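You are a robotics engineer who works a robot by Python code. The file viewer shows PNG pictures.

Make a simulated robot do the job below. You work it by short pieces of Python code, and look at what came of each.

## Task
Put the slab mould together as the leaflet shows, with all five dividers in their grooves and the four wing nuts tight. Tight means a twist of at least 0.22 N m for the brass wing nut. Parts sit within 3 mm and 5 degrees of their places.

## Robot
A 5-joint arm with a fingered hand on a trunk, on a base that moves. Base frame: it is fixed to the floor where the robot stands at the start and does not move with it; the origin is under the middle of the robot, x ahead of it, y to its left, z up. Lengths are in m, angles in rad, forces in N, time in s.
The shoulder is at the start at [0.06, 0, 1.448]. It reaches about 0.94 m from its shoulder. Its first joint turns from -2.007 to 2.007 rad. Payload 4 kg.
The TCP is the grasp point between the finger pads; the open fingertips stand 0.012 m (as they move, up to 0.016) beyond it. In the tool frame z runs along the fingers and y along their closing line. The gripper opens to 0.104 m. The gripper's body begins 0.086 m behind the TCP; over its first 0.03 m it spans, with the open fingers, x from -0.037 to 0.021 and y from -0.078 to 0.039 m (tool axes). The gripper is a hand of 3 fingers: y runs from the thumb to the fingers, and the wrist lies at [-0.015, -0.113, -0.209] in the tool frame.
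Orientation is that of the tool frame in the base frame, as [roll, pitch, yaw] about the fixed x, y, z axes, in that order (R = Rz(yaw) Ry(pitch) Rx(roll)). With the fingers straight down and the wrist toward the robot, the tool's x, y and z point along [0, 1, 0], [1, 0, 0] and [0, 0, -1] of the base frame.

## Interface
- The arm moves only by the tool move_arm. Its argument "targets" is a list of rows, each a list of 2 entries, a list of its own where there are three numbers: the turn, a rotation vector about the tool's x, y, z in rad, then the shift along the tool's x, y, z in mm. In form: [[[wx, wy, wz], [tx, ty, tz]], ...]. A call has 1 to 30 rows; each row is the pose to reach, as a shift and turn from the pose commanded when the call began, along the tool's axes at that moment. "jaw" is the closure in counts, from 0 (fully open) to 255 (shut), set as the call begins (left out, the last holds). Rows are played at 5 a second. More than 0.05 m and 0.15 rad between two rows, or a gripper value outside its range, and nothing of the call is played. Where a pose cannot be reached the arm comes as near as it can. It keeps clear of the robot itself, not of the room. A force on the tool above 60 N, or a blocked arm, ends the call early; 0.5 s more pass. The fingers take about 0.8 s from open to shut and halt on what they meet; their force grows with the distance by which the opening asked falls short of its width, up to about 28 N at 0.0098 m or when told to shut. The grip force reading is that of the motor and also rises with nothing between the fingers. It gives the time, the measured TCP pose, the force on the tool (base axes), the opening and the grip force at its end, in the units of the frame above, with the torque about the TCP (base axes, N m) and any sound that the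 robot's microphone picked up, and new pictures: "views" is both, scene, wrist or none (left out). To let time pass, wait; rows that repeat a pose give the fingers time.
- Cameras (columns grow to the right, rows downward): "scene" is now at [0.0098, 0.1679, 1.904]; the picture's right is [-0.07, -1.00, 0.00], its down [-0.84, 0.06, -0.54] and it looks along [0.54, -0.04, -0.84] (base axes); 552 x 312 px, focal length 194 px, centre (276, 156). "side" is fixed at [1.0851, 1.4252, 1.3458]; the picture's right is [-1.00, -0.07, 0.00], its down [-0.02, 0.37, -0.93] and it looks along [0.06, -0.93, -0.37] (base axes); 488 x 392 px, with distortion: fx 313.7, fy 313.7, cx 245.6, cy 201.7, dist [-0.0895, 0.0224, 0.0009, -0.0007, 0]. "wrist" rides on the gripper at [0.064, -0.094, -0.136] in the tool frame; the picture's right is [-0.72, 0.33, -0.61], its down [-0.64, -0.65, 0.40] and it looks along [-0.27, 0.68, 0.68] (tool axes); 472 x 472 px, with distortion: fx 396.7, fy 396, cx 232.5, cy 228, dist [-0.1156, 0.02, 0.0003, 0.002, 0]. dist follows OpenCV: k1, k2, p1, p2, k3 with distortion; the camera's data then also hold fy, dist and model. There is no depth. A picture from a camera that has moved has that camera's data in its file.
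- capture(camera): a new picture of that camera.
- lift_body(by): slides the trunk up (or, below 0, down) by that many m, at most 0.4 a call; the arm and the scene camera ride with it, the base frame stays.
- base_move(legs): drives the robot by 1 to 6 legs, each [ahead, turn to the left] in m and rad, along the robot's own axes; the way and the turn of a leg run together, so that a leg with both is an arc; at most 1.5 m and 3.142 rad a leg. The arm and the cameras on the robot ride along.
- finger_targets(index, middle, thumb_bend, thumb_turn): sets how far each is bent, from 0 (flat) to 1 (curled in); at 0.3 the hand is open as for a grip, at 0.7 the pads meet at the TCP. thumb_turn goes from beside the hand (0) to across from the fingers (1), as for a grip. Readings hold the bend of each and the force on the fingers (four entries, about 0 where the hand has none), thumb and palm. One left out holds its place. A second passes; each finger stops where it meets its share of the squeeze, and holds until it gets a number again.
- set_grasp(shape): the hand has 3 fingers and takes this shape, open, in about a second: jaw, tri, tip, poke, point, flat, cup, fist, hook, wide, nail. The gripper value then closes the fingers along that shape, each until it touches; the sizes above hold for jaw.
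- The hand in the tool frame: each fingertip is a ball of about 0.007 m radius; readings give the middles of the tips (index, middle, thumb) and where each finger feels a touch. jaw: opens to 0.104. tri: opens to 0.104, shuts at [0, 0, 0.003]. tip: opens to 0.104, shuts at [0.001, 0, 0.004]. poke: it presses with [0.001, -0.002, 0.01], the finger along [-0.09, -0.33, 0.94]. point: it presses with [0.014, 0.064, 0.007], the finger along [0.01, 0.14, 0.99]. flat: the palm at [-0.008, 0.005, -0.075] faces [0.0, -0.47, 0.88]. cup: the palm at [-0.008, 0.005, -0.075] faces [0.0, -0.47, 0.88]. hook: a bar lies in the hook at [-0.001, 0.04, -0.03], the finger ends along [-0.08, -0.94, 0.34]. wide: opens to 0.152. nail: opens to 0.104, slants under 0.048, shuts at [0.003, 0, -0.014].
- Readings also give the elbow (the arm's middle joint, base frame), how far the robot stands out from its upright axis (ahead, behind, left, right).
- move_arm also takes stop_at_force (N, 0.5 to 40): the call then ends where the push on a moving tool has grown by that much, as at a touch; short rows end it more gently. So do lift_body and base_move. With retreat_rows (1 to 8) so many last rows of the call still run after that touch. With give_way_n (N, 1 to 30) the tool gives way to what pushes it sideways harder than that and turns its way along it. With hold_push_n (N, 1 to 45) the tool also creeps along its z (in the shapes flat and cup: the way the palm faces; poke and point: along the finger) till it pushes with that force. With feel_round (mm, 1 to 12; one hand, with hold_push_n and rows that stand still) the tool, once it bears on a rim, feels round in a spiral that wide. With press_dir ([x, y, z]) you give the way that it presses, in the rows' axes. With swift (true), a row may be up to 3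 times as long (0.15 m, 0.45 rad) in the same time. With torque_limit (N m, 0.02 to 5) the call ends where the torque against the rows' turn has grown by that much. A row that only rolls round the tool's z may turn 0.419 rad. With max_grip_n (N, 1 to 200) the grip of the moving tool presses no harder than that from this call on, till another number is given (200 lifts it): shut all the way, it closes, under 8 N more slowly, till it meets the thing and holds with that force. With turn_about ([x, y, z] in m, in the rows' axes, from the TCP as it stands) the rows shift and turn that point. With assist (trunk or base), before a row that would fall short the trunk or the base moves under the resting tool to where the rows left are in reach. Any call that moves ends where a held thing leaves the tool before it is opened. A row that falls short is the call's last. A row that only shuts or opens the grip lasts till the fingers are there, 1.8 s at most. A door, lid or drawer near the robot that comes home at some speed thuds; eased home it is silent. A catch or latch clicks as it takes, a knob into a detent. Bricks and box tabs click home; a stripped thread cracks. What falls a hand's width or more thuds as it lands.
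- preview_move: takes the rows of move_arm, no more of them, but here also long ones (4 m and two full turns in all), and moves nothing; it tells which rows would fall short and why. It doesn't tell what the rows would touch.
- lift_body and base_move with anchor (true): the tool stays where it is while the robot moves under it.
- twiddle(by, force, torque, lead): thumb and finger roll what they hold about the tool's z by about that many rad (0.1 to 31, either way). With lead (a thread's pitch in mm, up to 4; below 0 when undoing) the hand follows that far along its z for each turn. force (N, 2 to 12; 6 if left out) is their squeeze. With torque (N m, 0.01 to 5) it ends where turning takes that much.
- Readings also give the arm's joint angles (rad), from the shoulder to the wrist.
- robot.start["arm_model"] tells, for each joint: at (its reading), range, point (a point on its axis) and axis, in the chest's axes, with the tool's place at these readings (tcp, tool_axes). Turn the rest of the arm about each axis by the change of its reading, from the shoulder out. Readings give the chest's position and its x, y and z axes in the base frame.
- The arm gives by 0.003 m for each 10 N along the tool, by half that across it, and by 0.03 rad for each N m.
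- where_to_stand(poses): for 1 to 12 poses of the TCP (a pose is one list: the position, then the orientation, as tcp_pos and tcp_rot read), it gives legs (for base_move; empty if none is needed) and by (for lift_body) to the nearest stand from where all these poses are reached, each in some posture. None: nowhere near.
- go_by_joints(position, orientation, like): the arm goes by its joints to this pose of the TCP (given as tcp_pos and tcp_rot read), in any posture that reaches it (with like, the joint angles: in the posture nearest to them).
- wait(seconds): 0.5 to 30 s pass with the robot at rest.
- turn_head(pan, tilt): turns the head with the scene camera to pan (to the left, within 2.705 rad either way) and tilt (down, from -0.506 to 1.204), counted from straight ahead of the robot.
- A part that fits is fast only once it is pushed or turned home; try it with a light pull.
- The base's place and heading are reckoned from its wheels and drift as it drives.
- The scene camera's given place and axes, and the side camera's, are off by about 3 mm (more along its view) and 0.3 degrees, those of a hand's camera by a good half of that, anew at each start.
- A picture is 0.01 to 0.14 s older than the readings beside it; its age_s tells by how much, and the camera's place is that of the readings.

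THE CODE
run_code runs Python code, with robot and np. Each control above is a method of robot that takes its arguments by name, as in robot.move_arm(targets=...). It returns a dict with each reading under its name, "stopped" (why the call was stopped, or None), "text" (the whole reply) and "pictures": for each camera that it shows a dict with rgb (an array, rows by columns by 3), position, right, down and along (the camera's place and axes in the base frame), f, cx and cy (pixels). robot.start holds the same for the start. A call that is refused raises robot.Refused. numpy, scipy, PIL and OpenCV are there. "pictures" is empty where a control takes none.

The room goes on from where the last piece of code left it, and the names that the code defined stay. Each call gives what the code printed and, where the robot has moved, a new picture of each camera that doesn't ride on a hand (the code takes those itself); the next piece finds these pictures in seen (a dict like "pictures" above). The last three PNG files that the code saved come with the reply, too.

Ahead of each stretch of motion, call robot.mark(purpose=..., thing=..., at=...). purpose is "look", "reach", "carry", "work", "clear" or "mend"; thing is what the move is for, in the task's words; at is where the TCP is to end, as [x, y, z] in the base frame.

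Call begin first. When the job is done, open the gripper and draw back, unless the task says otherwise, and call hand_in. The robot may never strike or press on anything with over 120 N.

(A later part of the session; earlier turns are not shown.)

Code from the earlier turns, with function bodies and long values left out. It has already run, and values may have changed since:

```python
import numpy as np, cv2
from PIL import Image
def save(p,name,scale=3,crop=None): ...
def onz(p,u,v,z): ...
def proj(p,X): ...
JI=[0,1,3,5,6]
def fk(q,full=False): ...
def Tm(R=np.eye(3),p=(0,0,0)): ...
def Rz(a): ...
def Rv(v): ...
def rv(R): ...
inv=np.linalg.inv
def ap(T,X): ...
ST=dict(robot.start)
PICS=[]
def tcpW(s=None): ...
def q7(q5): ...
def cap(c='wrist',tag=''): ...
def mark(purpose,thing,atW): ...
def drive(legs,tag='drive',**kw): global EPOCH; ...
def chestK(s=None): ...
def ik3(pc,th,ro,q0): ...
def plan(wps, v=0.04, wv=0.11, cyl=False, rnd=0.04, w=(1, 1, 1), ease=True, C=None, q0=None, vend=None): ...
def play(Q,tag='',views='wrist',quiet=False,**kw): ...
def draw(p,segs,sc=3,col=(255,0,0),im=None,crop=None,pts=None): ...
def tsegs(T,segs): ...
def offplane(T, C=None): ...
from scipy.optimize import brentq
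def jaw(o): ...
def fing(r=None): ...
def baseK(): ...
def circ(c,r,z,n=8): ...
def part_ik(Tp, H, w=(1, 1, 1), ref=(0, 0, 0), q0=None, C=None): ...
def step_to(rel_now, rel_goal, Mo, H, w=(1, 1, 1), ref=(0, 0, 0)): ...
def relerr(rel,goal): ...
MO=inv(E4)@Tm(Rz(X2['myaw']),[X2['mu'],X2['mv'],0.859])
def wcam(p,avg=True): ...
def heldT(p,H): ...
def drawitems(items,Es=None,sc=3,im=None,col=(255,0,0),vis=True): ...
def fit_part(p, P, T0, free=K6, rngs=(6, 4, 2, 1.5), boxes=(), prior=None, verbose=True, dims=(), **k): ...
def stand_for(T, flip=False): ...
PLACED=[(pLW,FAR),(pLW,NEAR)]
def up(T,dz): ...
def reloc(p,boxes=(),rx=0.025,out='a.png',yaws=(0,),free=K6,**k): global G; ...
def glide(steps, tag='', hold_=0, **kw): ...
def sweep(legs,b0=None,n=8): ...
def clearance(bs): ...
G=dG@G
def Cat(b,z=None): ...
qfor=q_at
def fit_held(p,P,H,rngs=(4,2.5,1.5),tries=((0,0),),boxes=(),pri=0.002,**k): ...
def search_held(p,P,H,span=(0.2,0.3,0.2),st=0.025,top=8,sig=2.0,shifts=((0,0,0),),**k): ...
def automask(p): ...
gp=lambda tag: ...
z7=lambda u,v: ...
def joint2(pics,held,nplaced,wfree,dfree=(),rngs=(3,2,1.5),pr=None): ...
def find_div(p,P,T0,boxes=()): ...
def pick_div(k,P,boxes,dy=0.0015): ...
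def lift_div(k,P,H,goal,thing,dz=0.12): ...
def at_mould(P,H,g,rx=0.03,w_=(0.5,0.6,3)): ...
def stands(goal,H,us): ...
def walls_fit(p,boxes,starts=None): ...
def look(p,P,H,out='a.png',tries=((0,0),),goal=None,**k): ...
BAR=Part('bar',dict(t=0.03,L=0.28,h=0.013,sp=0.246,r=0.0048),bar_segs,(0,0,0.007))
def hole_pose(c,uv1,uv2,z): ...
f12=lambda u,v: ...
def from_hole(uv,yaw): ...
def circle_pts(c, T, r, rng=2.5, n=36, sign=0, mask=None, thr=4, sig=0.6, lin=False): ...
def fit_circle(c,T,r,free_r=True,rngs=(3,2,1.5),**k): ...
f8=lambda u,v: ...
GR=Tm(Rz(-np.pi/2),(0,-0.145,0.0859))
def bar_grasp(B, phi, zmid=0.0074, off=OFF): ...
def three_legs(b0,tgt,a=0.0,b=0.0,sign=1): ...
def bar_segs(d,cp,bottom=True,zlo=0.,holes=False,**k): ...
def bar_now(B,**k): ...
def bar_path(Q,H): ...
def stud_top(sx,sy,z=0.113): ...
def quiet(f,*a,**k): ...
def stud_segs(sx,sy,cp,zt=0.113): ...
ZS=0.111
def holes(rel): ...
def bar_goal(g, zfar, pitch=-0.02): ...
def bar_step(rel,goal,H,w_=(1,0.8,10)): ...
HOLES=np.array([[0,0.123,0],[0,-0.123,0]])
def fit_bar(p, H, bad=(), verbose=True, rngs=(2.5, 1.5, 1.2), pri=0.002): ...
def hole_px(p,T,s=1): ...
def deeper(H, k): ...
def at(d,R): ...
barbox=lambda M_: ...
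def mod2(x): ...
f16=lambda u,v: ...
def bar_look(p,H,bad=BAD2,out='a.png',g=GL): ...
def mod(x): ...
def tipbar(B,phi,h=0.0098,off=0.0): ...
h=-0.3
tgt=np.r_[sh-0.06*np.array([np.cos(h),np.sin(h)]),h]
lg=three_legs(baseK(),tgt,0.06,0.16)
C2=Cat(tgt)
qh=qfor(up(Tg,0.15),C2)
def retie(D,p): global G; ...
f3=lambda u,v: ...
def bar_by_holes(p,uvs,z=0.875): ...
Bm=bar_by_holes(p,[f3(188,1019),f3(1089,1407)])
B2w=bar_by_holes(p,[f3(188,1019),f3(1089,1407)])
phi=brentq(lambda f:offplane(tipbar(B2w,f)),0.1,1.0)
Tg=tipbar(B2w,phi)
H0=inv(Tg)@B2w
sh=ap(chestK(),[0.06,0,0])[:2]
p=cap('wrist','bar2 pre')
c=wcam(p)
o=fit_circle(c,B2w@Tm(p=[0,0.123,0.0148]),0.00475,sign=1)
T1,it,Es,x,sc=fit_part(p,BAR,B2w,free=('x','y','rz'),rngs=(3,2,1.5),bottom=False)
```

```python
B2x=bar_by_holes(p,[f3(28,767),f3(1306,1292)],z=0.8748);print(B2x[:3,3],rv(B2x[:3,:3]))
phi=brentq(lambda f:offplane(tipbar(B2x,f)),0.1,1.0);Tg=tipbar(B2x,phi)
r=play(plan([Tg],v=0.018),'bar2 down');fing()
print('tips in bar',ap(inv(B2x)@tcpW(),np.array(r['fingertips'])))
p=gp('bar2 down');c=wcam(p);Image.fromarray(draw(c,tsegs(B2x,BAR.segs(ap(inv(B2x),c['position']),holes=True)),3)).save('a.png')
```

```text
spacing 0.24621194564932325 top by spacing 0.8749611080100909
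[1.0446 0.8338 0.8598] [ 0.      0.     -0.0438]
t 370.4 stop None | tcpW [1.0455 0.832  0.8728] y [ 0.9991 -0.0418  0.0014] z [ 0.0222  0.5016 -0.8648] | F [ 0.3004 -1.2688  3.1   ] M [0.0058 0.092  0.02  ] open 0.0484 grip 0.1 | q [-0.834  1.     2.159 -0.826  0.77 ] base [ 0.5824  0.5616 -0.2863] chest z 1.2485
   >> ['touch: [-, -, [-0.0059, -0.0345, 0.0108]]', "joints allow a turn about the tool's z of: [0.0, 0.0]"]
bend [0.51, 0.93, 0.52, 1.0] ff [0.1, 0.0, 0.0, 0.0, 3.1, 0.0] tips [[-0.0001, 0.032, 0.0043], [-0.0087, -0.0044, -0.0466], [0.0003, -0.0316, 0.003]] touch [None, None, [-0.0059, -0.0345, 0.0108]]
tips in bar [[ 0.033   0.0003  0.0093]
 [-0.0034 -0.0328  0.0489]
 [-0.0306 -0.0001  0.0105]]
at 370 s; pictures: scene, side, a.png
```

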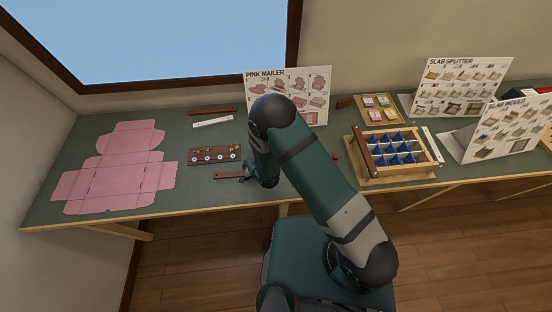

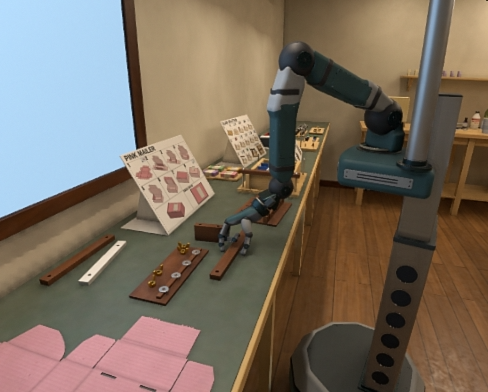

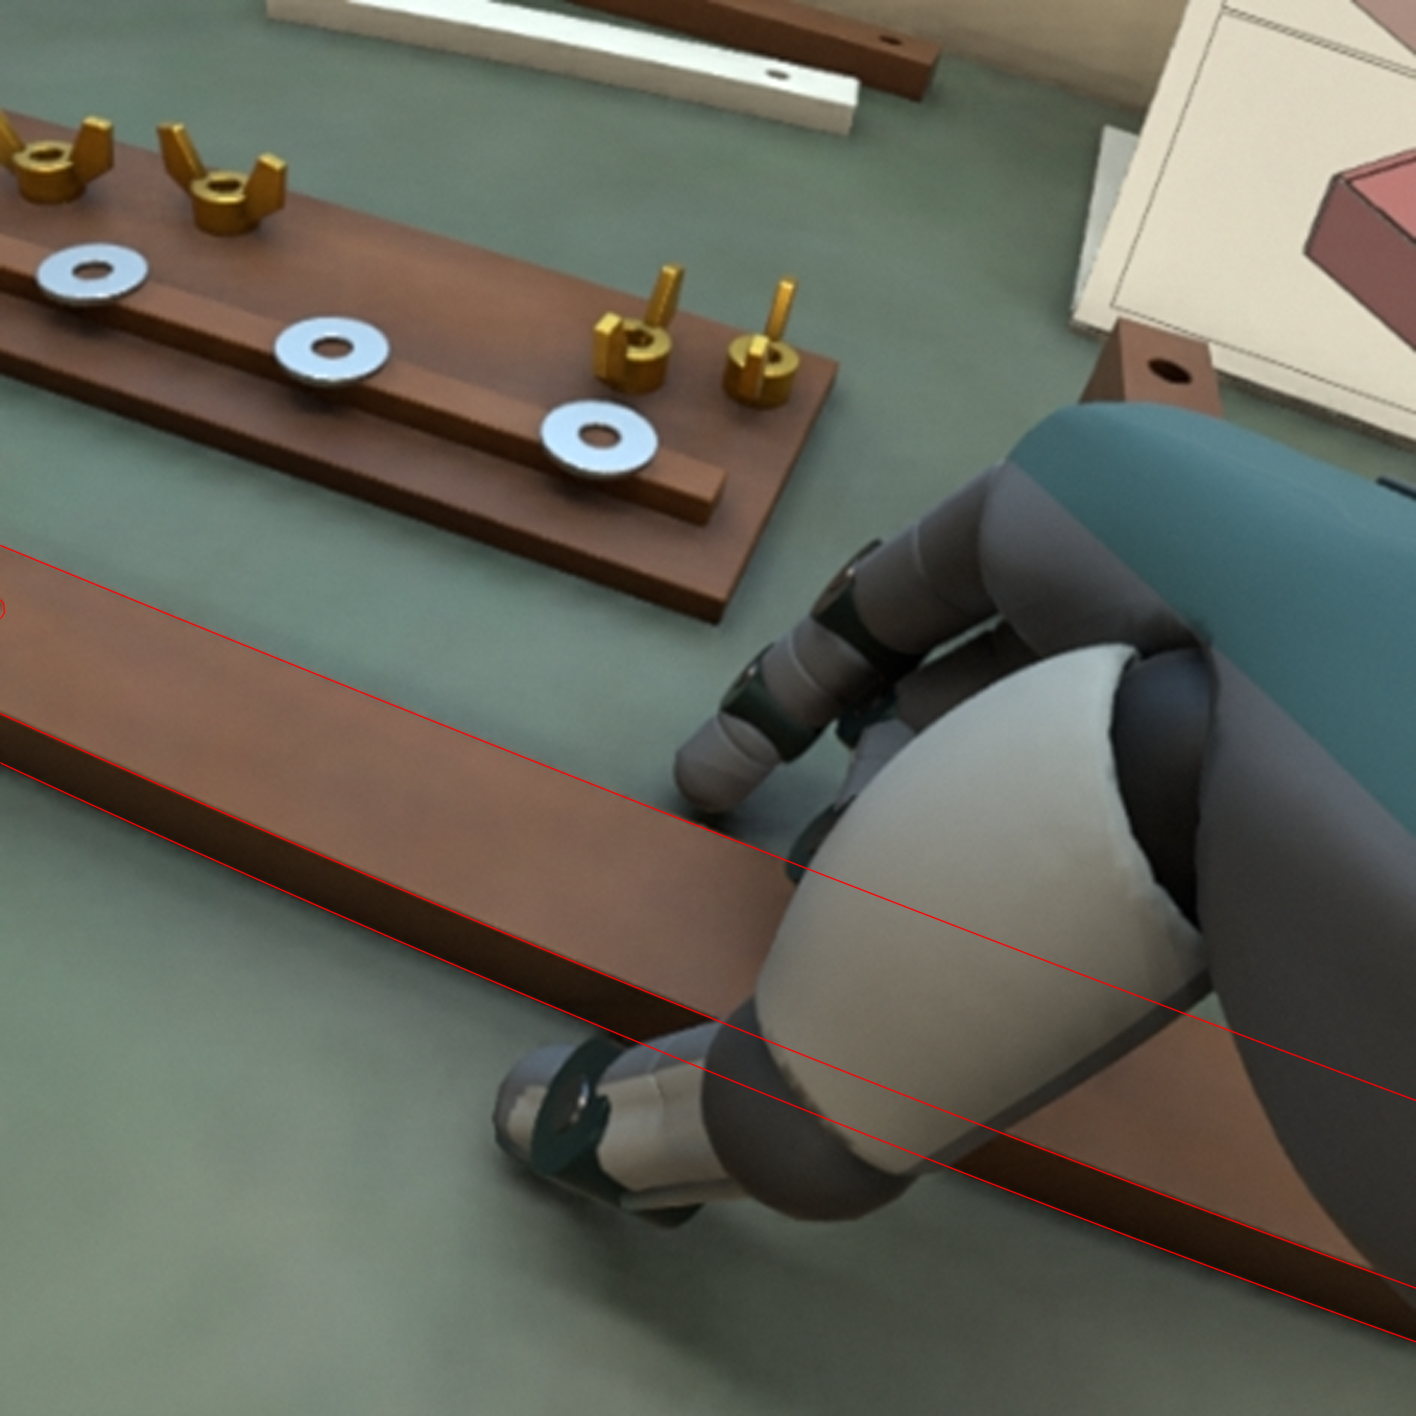

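```python
r=glide([([0,0,0.0011],1)],'bar2 grip',hold_=4,jaw=255,max_grip_n=14,views=None);fing()
T=tcpW();H=inv(T)@B2x;print('tips in bar',ap(inv(H),np.array(r['fingertips'])))
mark('carry','brown bar',(MO@GR@inv(H))[:3,3])
r=play(plan([up(T,0.03)],v=0.015),'bar2 lift');fing()
p=gp('bar2 lift');BAR.d['h']=0.0153
tr=search_held(p,BAR,H,span=(0.2,0.1,0.1),st=0.02,top=6);print(np.round(tr,3))
H2,it,Es=fit_held(p,BAR,H,tries=tr+[(0,0)],pri=0.001)
print('tips in bar',ap(inv(H2),np.array(r['fingertips'])))
Image.fromarray(drawitems(it,Es)).save('a.png')
```

```text
t 371.8 stop None | tcpW [1.0459 0.8325 0.8732] y [ 0.9991 -0.0418  0.0014] z [ 0.0222  0.5016 -0.8648] | F [-0.2653 -0.2441  1.    ] M [ 0.0068  0.0213 -0.01  ] open 0.024 grip 7.5 | q [-0.834  0.998  2.159 -0.824  0.77 ] base [ 0.5824  0.5616 -0.2863] chest z 1.2483
   >> ['mean force: [-0.48, -0.03, 1.99]', 'touch: [[0.0008, 0.015, 0.0038], -, [0.0009, -0.0171, 0.0053]]', "joints allow a turn about the tool's z of: [0.0, 0.0]"]
bend [0.6, 0.94, 0.61, 1.0] ff [7.5, 0.0, 0.0, 0.1, 8.8, 0.0] tips [[0.0005, 0.0193, 0.0042], [-0.0091, -0.0031, -0.0493], [0.0, -0.0202, 0.0031]] touch [[0.0008, 0.015, 0.0038], None, [0.0009, -0.0171, 0.0053]]
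tips in bar [[ 0.0206  0.0013  0.01  ]
 [-0.0018 -0.0339  0.0515]
 [-0.0189  0.0002  0.0107]]
t 373.1 stop None | tcpW [1.0453 0.833  0.9018] y [ 0.9991 -0.0418  0.0031] z [ 0.0237  0.5015 -0.8648] | F [-0.3062  0.6605 -0.4   ] M [0.0182 0.013  0.01  ] open 0.0251 grip 14.1 | q [-0.833  0.906  2.208 -0.782  0.768] base [ 0.5824  0.5616 -0.2863] chest z 1.2484
   >> ['touch: [[0.0005, 0.0151, 0.0037], -, [-0.0002, -0.0155, 0.0029]]', "joints allow a turn about the tool's z of: [0.0, 0.0]"]
bend [0.6, 1.0, 0.6, 1.0] ff [11.7, 0.0, 0.1, 0.1, 11.6, 0.0] tips [[0.0004, 0.0193, 0.0037], [-0.0087, -0.002, -0.0583], [-0.0002, -0.0203, 0.0034]] touch [[0.0005, 0.0151, 0.0037], None, [-0.0002, -0.0155, 0.0029]]
[[ 0.04  0.02 -0.02  0.    0.    0.  ]
 [ 0.04  0.02  0.    0.    0.    0.  ]
 [-0.    0.   -0.02  0.    0.    0.  ]
 [ 0.04  0.02  0.02  0.    0.    0.  ]
 [ 0.08  0.04  0.    0.    0.    0.  ]
 [ 0.08  0.04 -0.02  0.    0.    0.  ]]
held: score 212 of 212 turn in hand [ 0.0033  0.0174 -0.0001] grip point [ 0.0006 -0.0007  0.0014]
tips in bar [[ 0.0201  0.001   0.0102]
 [-0.0021 -0.0379  0.059 ]
 [-0.0195  0.0002  0.0094]]
at 373 s; pictures: scene, side, a.png
```

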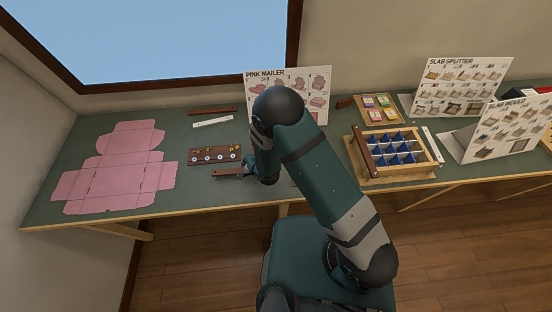

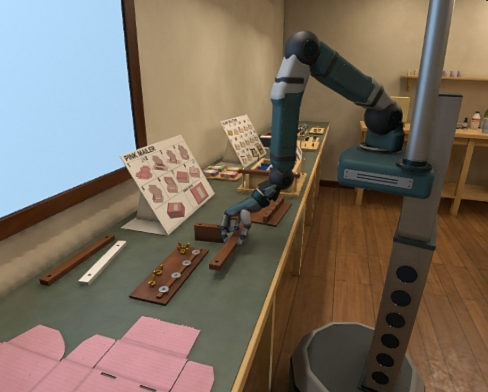

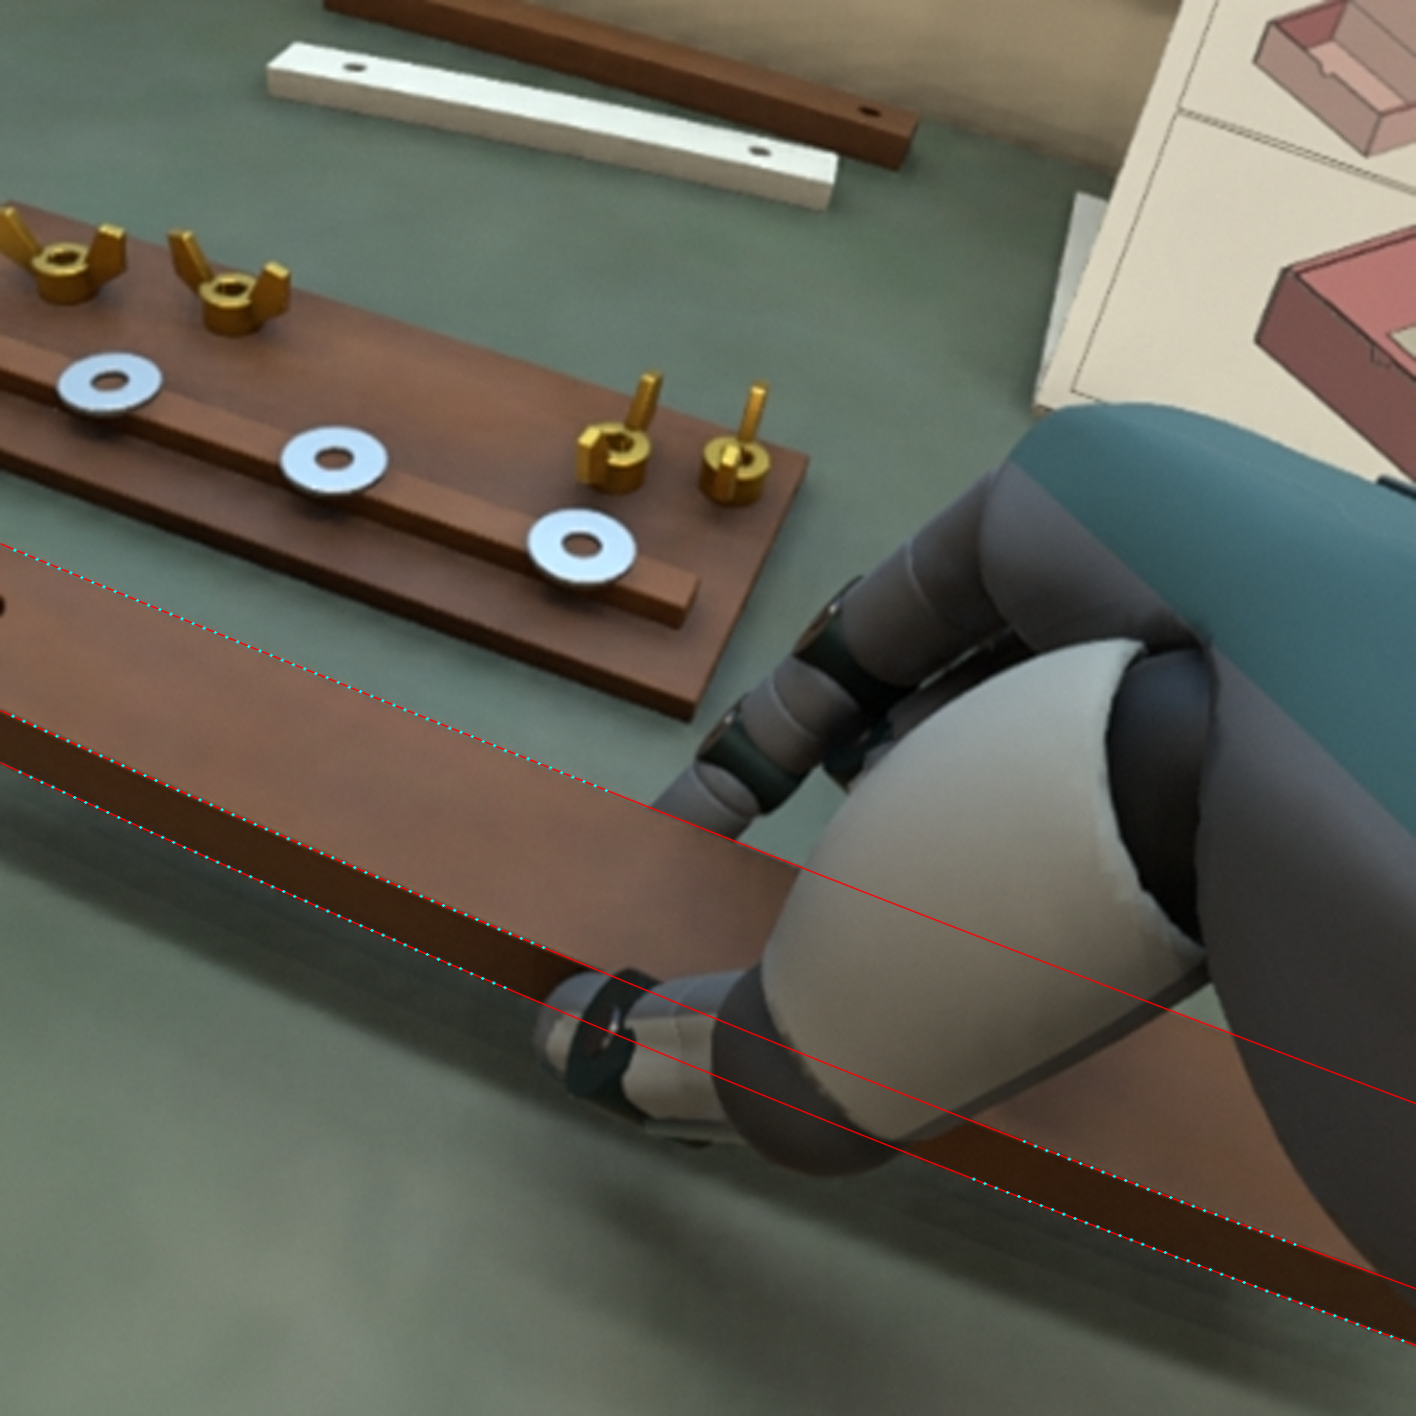

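```python
P_ref=gp('bar2 lift');H_ref=H2.copy();H=H2
qg,e,er=part_ik(up(MO@GR,0.055),H,(1,1,10),q0=q7([0.7,1,1.4,-0.3,0.7]));print(qg[JI],er)
q0=np.array(ST['joint angles']);qa=qfor(up(tcpW(),0.09),chestK());qa[0]+=0.12
qv=q7((qa[JI]+qg[JI])/2);Tv=chestK()@fk(qv);pv=Tv[:3,3].copy();pv[2]=1.035;qv,_=ik3(ap(inv(chestK()),pv),qg[1]+qg[3]+qg[5],qg[6],qv)
Q=plan([qa,qv,qg],v=0.042,wv=0.10,rnd=0.06,cyl=True);bar_path(Q,H);print(len(Q))
```

```text
[ 0.7083  0.8606  1.6229 -0.1638  0.7777] [0.0171 0.0119 0.0002]
[[ 1.051  0.974  0.89   1.038  0.694  0.888]
 [ 1.081  0.943  0.944  1.049  0.664  0.943]
 [ 1.158  0.869  0.987  1.079  0.6    0.985]
 [ 1.24   0.765  1.     1.11   0.517  0.997]
 [ 1.299  0.642  1.012  1.123  0.424  1.008]
 [ 1.333  0.503  1.021  1.117  0.324  1.017]
 [ 1.334  0.354  1.018  1.087  0.222  1.014]
 [ 1.302  0.204  1.012  1.034  0.123  1.007]
 [ 1.237  0.06   1.006  0.958  0.034  1.001]
 [ 1.186 -0.018  1.002  0.906 -0.012  0.998]]
28
at 373 s; pictures: none, as the robot has not moved
```

```python
sh3=ap(chestK(),[0.06,0,0]);pv2=pv.copy();dd=pv[:2]-sh3[:2];pv2[:2]=sh3[:2]+dd*(1-0.075/np.linalg.norm(dd));qv,_=ik3(ap(inv(chestK()),pv2),qg[1]+qg[3]+qg[5],qg[6],qv)
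Q=plan([qa,qv,qg],v=0.042,wv=0.10,rnd=0.1,cyl=True);bar_path(Q,H);print(len(Q))
r=play(Q+[Q[-1]],'bar2 over');fing()
p=cap('wrist','bar2 over')
H,it,Es=fit_held(p,BAR,H,tries=[(a,y) for a in(0,0.02,-0.02) for y in(0,0.015,-0.015)],pri=0.0007)
d=reloc(p,boxes=[BAR.box(heldT(p,H),0.001)]+[P.box(MO@T_,0.002) for P,T_ in PLACED[4:]],rx=0.02,yaws=(-0.02,0,0.02),out=None,placed=PLACED[:4])
H,M1,rel=look(p,BAR,H,goal=GR,pri=0.0007);holes(rel)
print(baseK(),step_to(rel,GR,MO,H,(1,1,10)))
```

```text
[[1.051 0.974 0.89  1.038 0.694 0.888]
 [1.083 0.94  0.947 1.049 0.662 0.946]
 [1.156 0.851 0.989 1.069 0.584 0.987]
 [1.219 0.731 1.003 1.076 0.49  1.   ]
 [1.257 0.598 1.015 1.064 0.395 1.011]
 [1.279 0.457 1.02  1.048 0.299 1.015]
 [1.285 0.313 1.016 1.028 0.203 1.011]
 [1.262 0.164 1.01  0.989 0.104 1.005]
 [1.208 0.023 1.004 0.928 0.014 0.999]]
27
t 379.1 stop None | tcpW [ 1.0458 -0.0182  1.0108] y [-0.0212 -0.9998  0.0065] z [ 0.5139 -0.0165 -0.8577] | F [ 0.9724  0.2539 -0.4   ] M [-0.0114  0.0083 -0.02  ] open 0.0256 grip 14.3 | q [ 0.71   0.866  1.618 -0.162  0.777] base [ 0.5824  0.5616 -0.2863] chest z 1.2484
   >> ['touch: [[0.0008, 0.015, 0.0043], -, [0.0012, -0.0147, 0.003]]', "joints allow a turn about the tool's z of: [0.0, 0.0]"]
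bend [0.61, 1.0, 0.6, 1.0] ff [12.8, 0.0, 0.0, 0.1, 12.6, 0.1] tips [[0.0005, 0.0183, 0.0043], [-0.0087, -0.002, -0.0583], [0.0019, -0.0211, 0.0031]] touch [[0.0008, 0.015, 0.0043], None, [0.0012, -0.0147, 0.003]]
held: score 209 of 213 turn in hand [0.0317 0.0002 0.0001] grip point [ 0.0007 -0.0008  0.0013]
n [31, 53, 27, 0, 86] median |res| 0.08 px x=0.0007(0.0001) y=-0.0006(0.0001) z=0.0009(0.0002) rx=0.0004(0.0017) ry=-0.0016(0.0012) rz=-0.0015(0.0007)
drift [-0.0028 -0.0011  0.0009] [ 0.0004 -0.0016 -0.0015]
held: score 209 of 213 turn in hand [-0.0001 -0.     -0.0001] grip point [ 0.0007 -0.0008  0.0013]
mould: n [33, 53, 28, 0, 87] score 168 med 0.08 moved [0.0001 0.0001 0.001 ] [ 0.0009 -0.002   0.0002]
ends [ 0.1442 -0.1462  0.1449 -0.1365 -0.1462  0.1317] err [0.0012 0.0038 0.0524] [ 0.0468  0.0109 -0.    ]
hole bottoms from stud tops, mm: [[3.7, -1.2, 33.0], [4.0, -1.2, 21.5]]
[ 0.586   0.5607 -0.2862] (array([ 0.7133,  0.9762,  0.    ,  1.5799,  0.    , -0.2162,  0.771 ]), array([-0., -0.,  0.]), array([0.0331, 0.0234, 0.0004]))
at 379 s; pictures: scene, side, a.png
```

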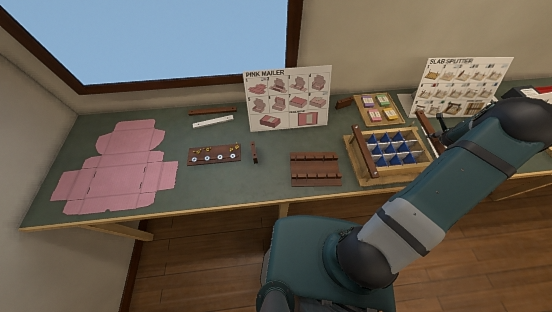

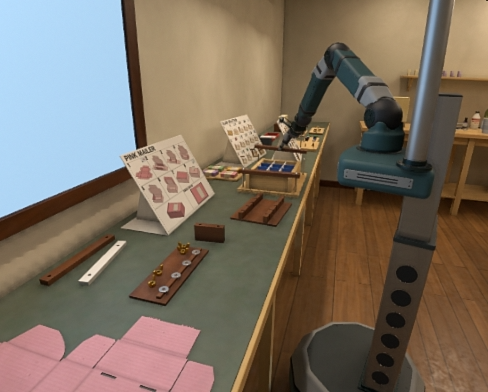

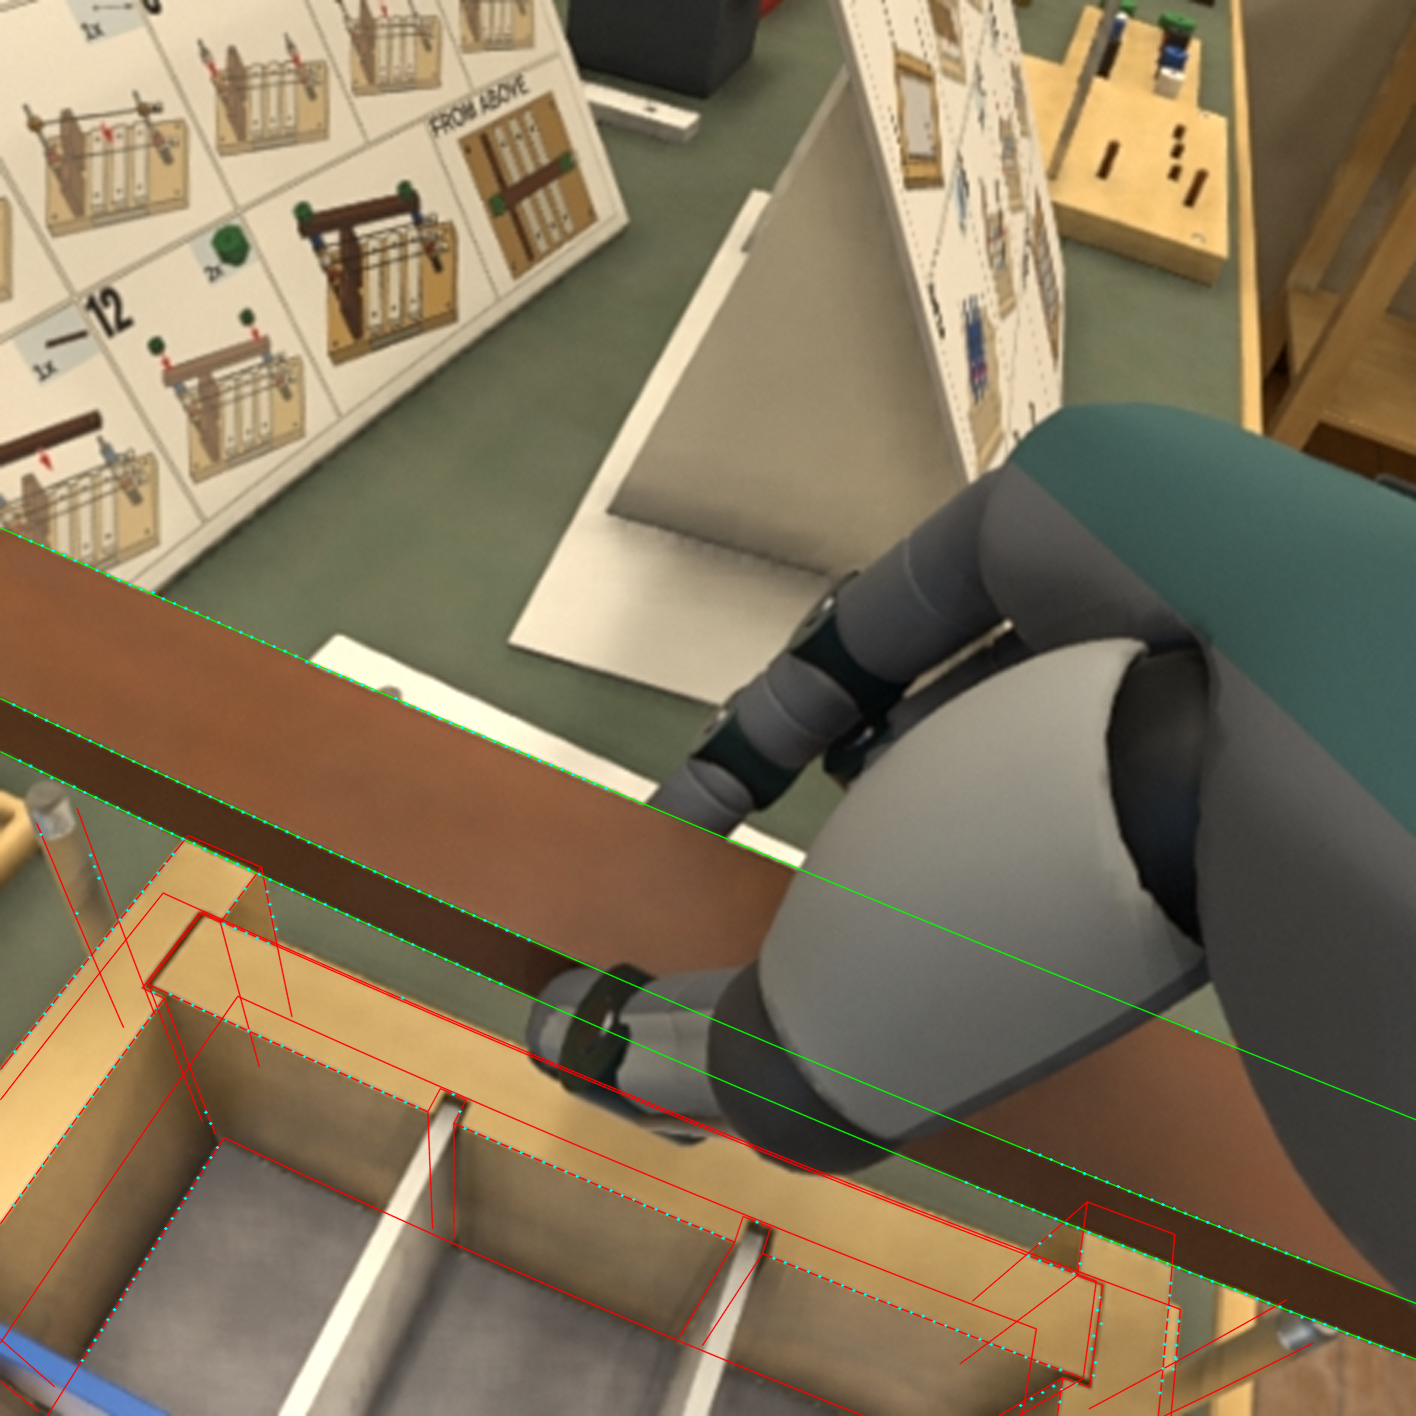

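```python
def bar_shift(rel,H,znear,yaw0=0.):
    # keep pitch, put both hole axes on the studs, lower hole's bottom at znear
    a=relerr(rel,GR)[1][0];g=GR@Tm(Rv([a,0,0]));hb=ap(g,HOLES);g[:3,3]+=np.r_[-hb[:,0].mean()+a*0.004*0,-0.145-hb[:,1].mean(),znear-hb[:,2].min()]
    return step_to(rel,g,MO,H,(1,1,10),ref=(0,0,0))
qg,e,er=bar_shift(rel,H,ZS+0.003);print(er)
Q=plan([qg],v=0.012);r=play(Q+[Q[-1]],'bar2 low');p=cap('wrist','bar2 low')
H,M1,rel=look(p,BAR,H,goal=GR,pri=0.0007,tries=[(a,y) for a in(0,0.02) for y in(0,0.01,-0.01)]);holes(rel);print('tips in bar',ap(inv(H),np.array(r['fingertips']))[[0,2]])
```

```text
[0.0021 0.0015 0.    ]
t 380.2 stop None | tcpW [ 1.0427 -0.0143  0.9933] y [-0.016  -0.9998  0.0134] z [ 0.5122 -0.0197 -0.8586] | F [-0.1457  0.2807 -0.7   ] M [0.0052 0.0312 0.    ] open 0.0256 grip 13.8 | q [ 0.714  0.894  1.63  -0.209  0.77 ] base [ 0.5848  0.5621 -0.285 ] chest z 1.2484
   >> ['touch: [[0.0003, 0.015, 0.004], -, [0.0021, -0.0151, 0.004]]', "joints allow a turn about the tool's z of: [0.0, 0.0]"]
held: score 211 of 212 turn in hand [-0.0008 -0.0002 -0.0009] grip point [ 0.0007 -0.0008  0.0013]
mould: n [31, 33, 21, 0, 71] score 129 med 0.08 moved [-0.0007  0.0005  0.0004] [ 0.0012 -0.0013  0.0002]
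ends [ 0.139  -0.1443  0.1281 -0.1417 -0.1444  0.1154] err [-0.0006 -0.0013  0.0359] [0.045  0.0028 0.0004]
hole bottoms from stud tops, mm: [[-1.5, 0.7, 16.3], [-1.2, 0.6, 5.2]]
tips in bar [[ 0.0191  0.0013  0.0096]
 [-0.0203  0.0019  0.0106]]
at 380 s; pictures: scene, side, a.png
```

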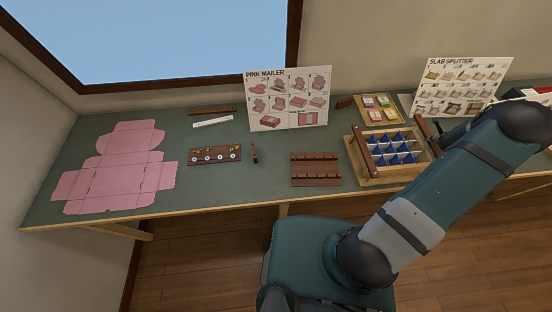

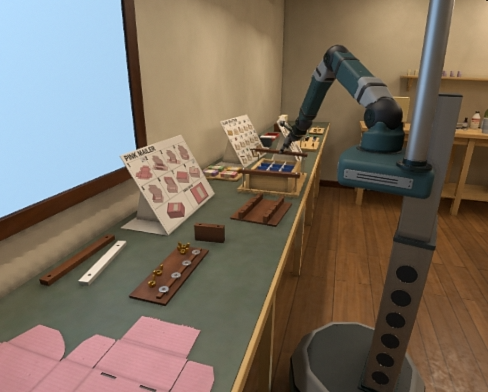

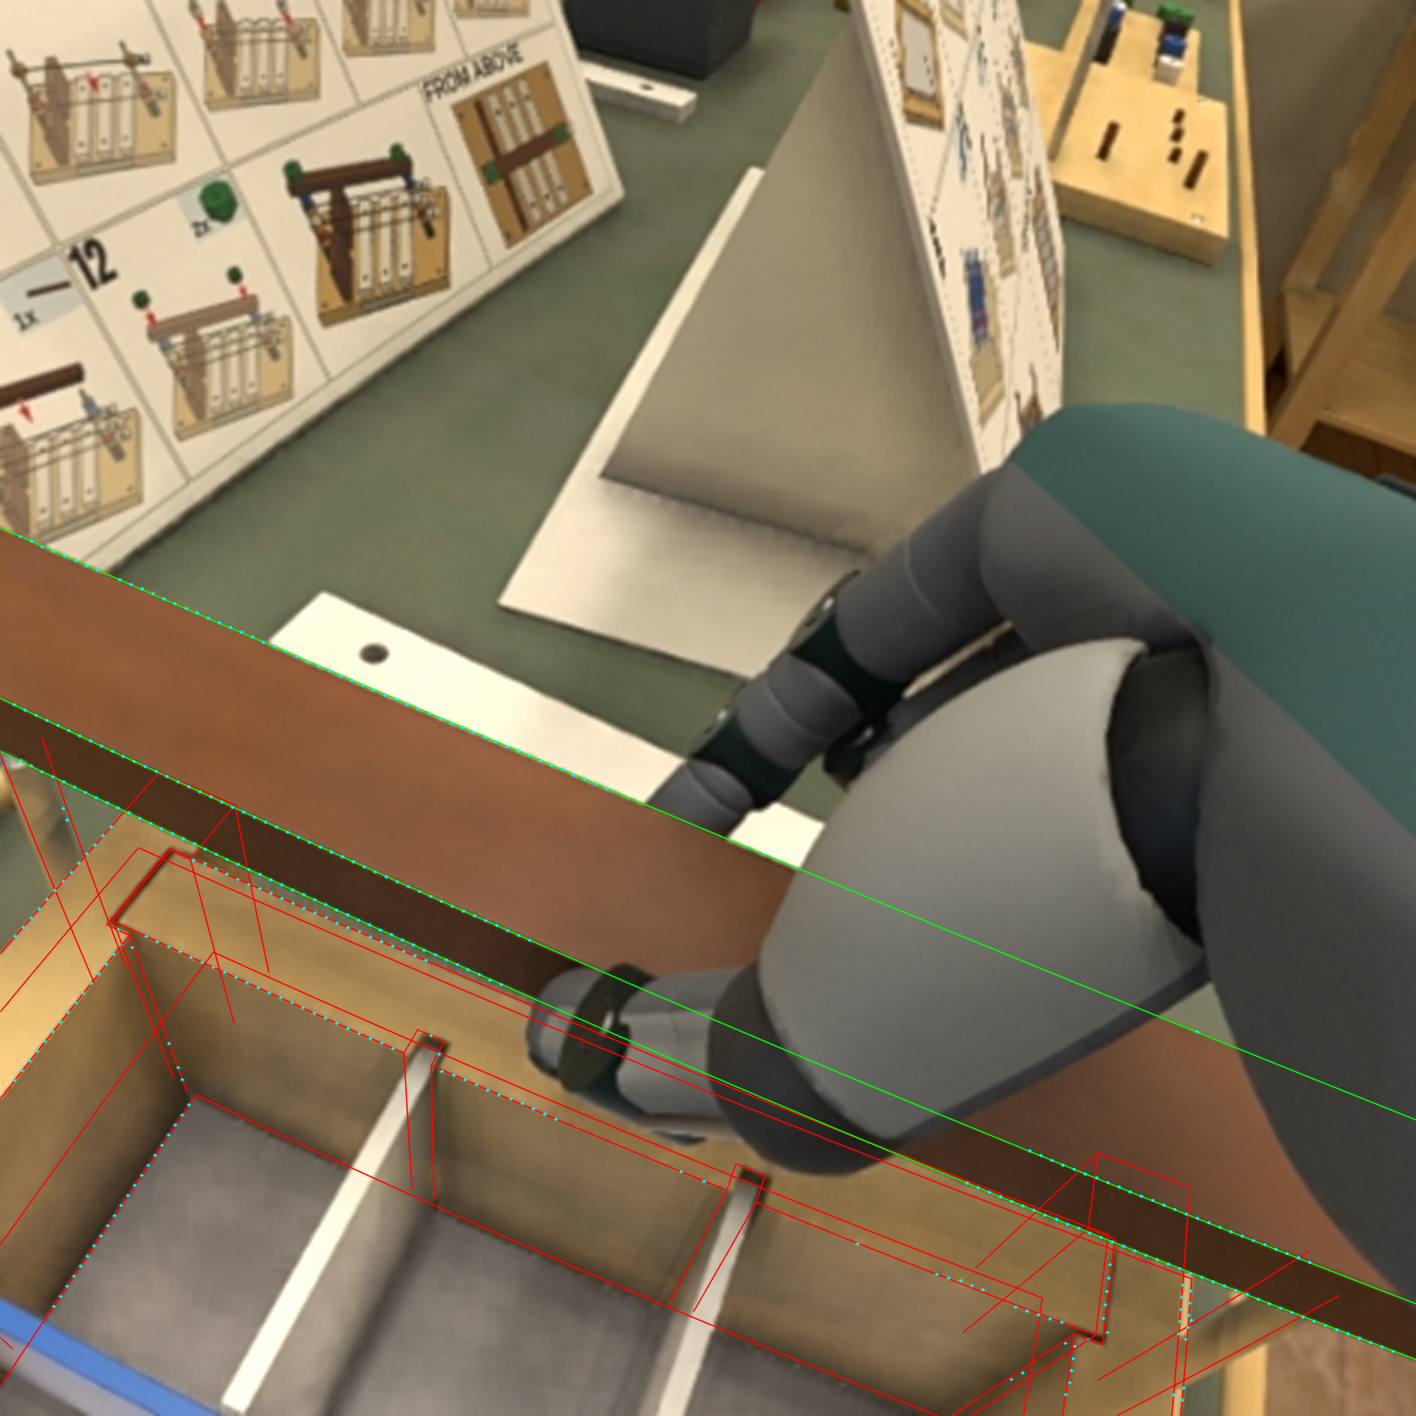

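```python
c=wcam(P_ref);Th=heldT(P_ref,H_ref);cc=proj(c,ap(Th,np.array([s[0] for s in circ((0,0.123),0.00475,0.0153,24)])));print('hole edge by model',cc[np.argmax(cc[:,0])],P_ref['rgb'][200:204,0:5].mean((0,2)).round())
r=glide([([0.0015,-0.0006,-0.002],2),([0.0015,-0.0006,-0.0025],1),([0.0015,-0.0006,-0.022],8)],'bar2 enter',hold_=1,stop_at_force=2.5);fing()
p=cap('wrist','bar2 enter')
H,M1,rel=look(p,BAR,H,goal=GR,pri=0.0007,tries=[(a,y) for a in(0,-0.02,-0.04,-0.06) for y in(0,0.01,-0.01)]);holes(rel)
```

```text
hole edge by model [  1.668  201.5584] [ 21.  59.  95. 101. 101.]
t 383.0 stop stopped in row 12: the force on the tool changed by as much as was asked; the commanded pose now lies on the row's line, as far along as the tool got | tcpW [ 1.0442 -0.0164  0.9763] y [-0.0156 -0.9998  0.0125] z [ 0.5105 -0.0187 -0.8597] | F [-1.5909  0.4571  0.7   ] M [-0.0182 -0.013   0.01  ] open 0.0259 grip 14.0 | q [ 0.712  0.939  1.611 -0.234  0.771] base [ 0.5856  0.5618 -0.2851] chest z 1.2483
   >> ['touch: [[0.0005, 0.0145, 0.0044], -, [0.002, -0.0162, 0.0025]]', "joints allow a turn about the tool's z of: [0.0, 0.0]", "stopped in row 12: the force on the tool changed by as much as was asked; the commanded pose now lies on the row's line, as far along as the tool got"]
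bend [0.61, 1.0, 0.6, 1.0] ff [13.2, 0.0, 0.0, 0.0, 13.2, 0.0] tips [[0.0005, 0.0183, 0.0043], [-0.0087, -0.002, -0.0583], [0.0019, -0.0211, 0.0031]] touch [[0.0005, 0.0145, 0.0044], None, [0.002, -0.0162, 0.0025]]
held: score 173 of 177 turn in hand [-0.0459 -0.003  -0.002 ] grip point [ 0.0009 -0.0009  0.0009]
mould: n [27, 22, 24, 0, 46] score 92 med 0.13 moved [ 0.0002 -0.0014  0.0022] [-0.0014 -0.0008 -0.0012]
ends [ 0.14   -0.1434  0.1024 -0.141  -0.1438  0.1026] err [-0.0014 -0.0005  0.0166] [-0.0006  0.0038  0.0012]
hole bottoms from stud tops, mm: [[-0.5, 1.5, -8.6], [-0.5, 1.2, -8.4]]
at 383 s; pictures: scene, side, a.png
```

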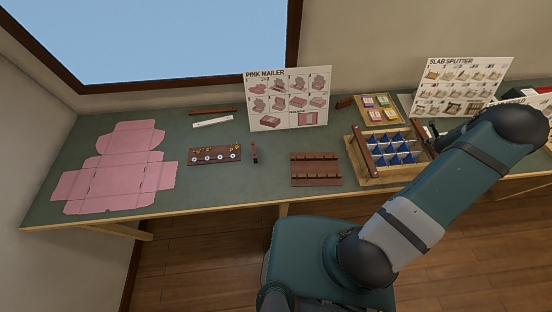

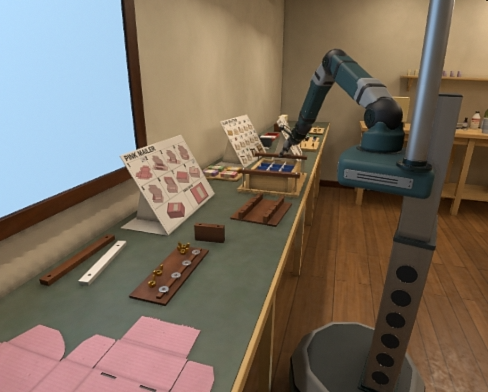

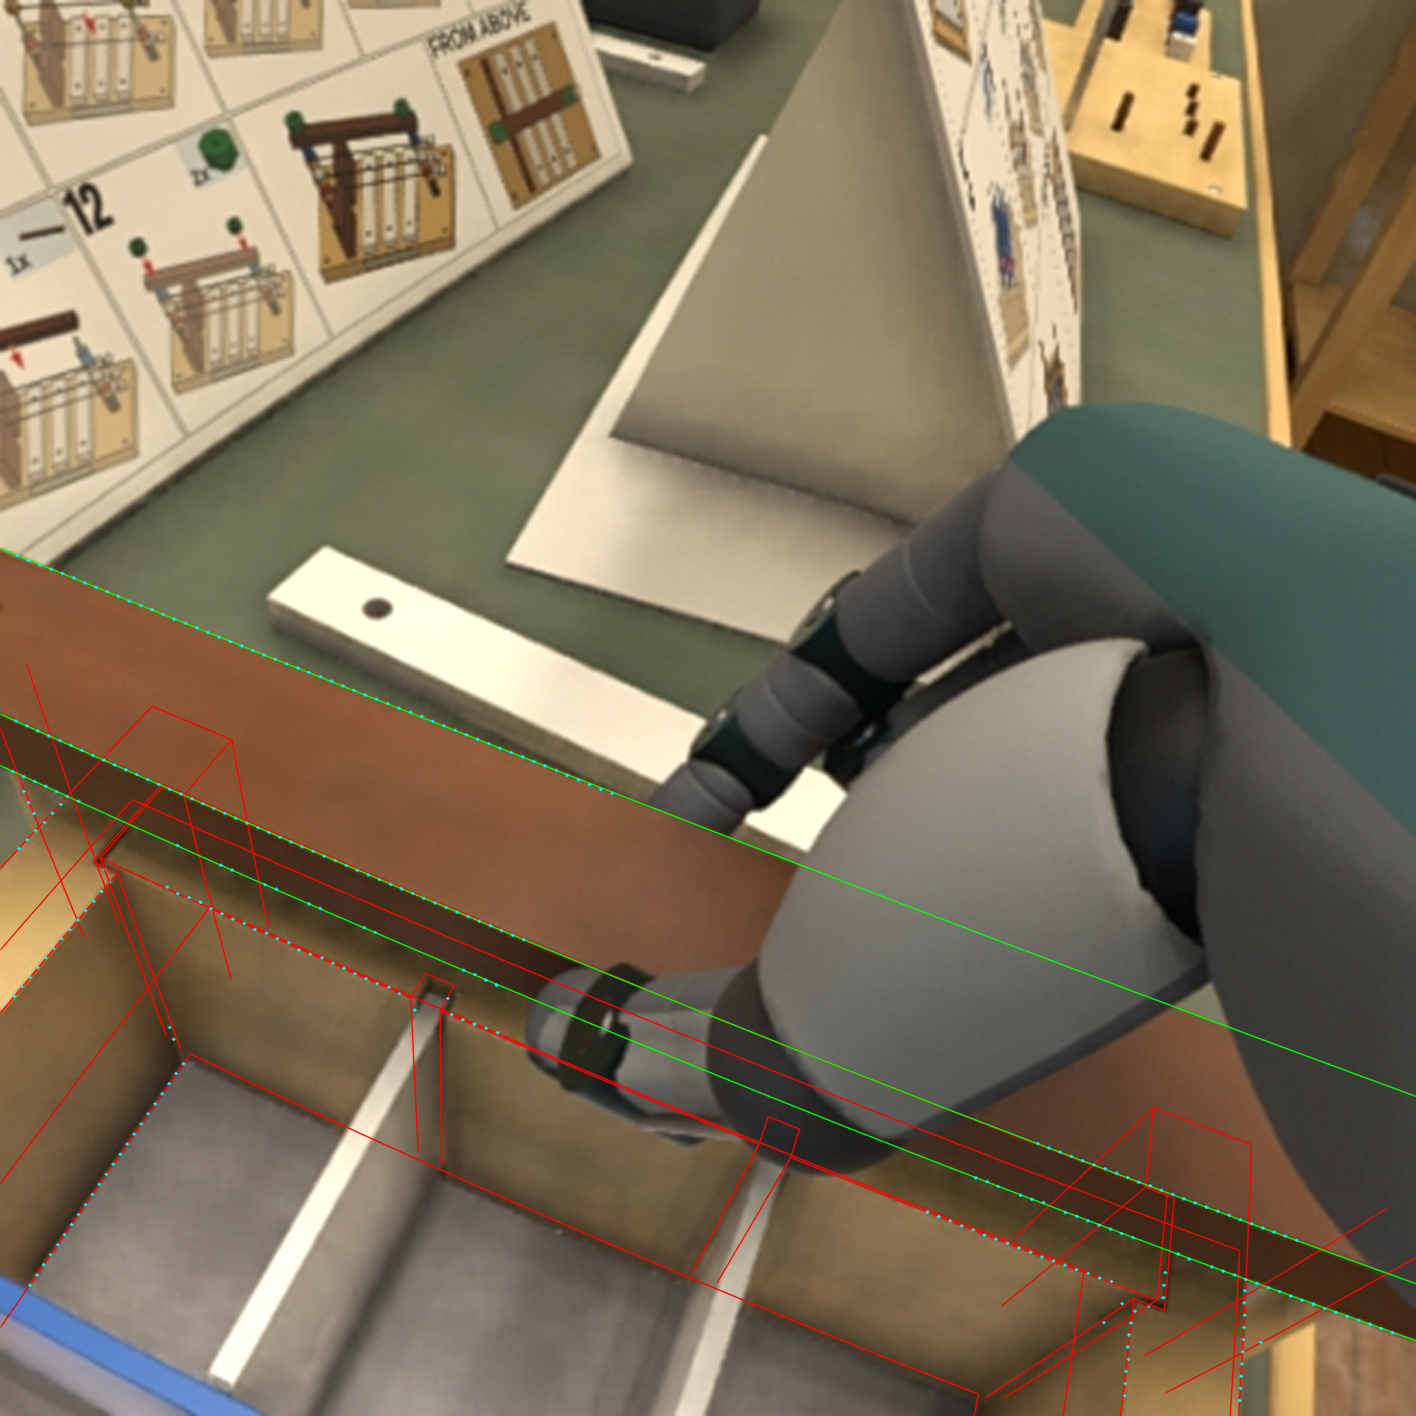

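```python
r=glide([([0,-0.0022,-0.0008],4),([0,-0.0018,-0.003],2)],'bar2 slide',hold_=2);fing()
p=cap('wrist','bar2 slide')
H,M1,rel=look(p,BAR,H,goal=GR,pri=0.0007,tries=[(a,y) for a in(0,-0.02,0.02,0.04,-0.04) for y in(0,0.01,-0.01)]);holes(rel)
```

```text
t 384.7 stop None | tcpW [ 1.0456 -0.0143  0.9756] y [-0.0165 -0.9997  0.0177] z [ 0.5113 -0.0236 -0.8591] | F [-0.2947  2.4846  4.4   ] M [ 0.026  -0.0364  0.06  ] open 0.0257 grip 14.1 | q [ 0.712  0.942  1.604 -0.234  0.77 ] base [ 0.585   0.5625 -0.2839] chest z 1.2484
   >> ['mean force: [-0.14, 1.99, 3.5]', 'touch: [[0.0002, 0.0137, 0.0033], -, [0.0006, -0.0165, 0.0027]]', "joints allow a turn about the tool's z of: [0.0, 0.0]"]
bend [0.61, 1.0, 0.6, 1.0] ff [12.9, 0.1, 0.0, 0.0, 14.9, 0.0] tips [[0.0, 0.0183, 0.003], [-0.0087, -0.002, -0.0583], [0.0004, -0.0213, 0.0038]] touch [[0.0002, 0.0137, 0.0033], None, [0.0006, -0.0165, 0.0027]]
held: score 157 of 166 turn in hand [ 0.0009  0.0088 -0.0004] grip point [ 0.001  -0.0012  0.0008]
mould: n [24, 22, 25, 0, 40] score 93 med 0.10 moved [ 0.0004 -0.0039  0.0017] [ 0.0008 -0.0004  0.0034]
ends [ 0.1404 -0.1403  0.1025 -0.1406 -0.1394  0.1023] err [-0.0052 -0.0001  0.0165] [ 0.0007  0.0067 -0.0031]
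hole bottoms from stud tops, mm: [[-0.1, 4.8, -8.5], [-0.1, 5.5, -8.7]]
at 385 s; pictures: scene, side, a.png
```

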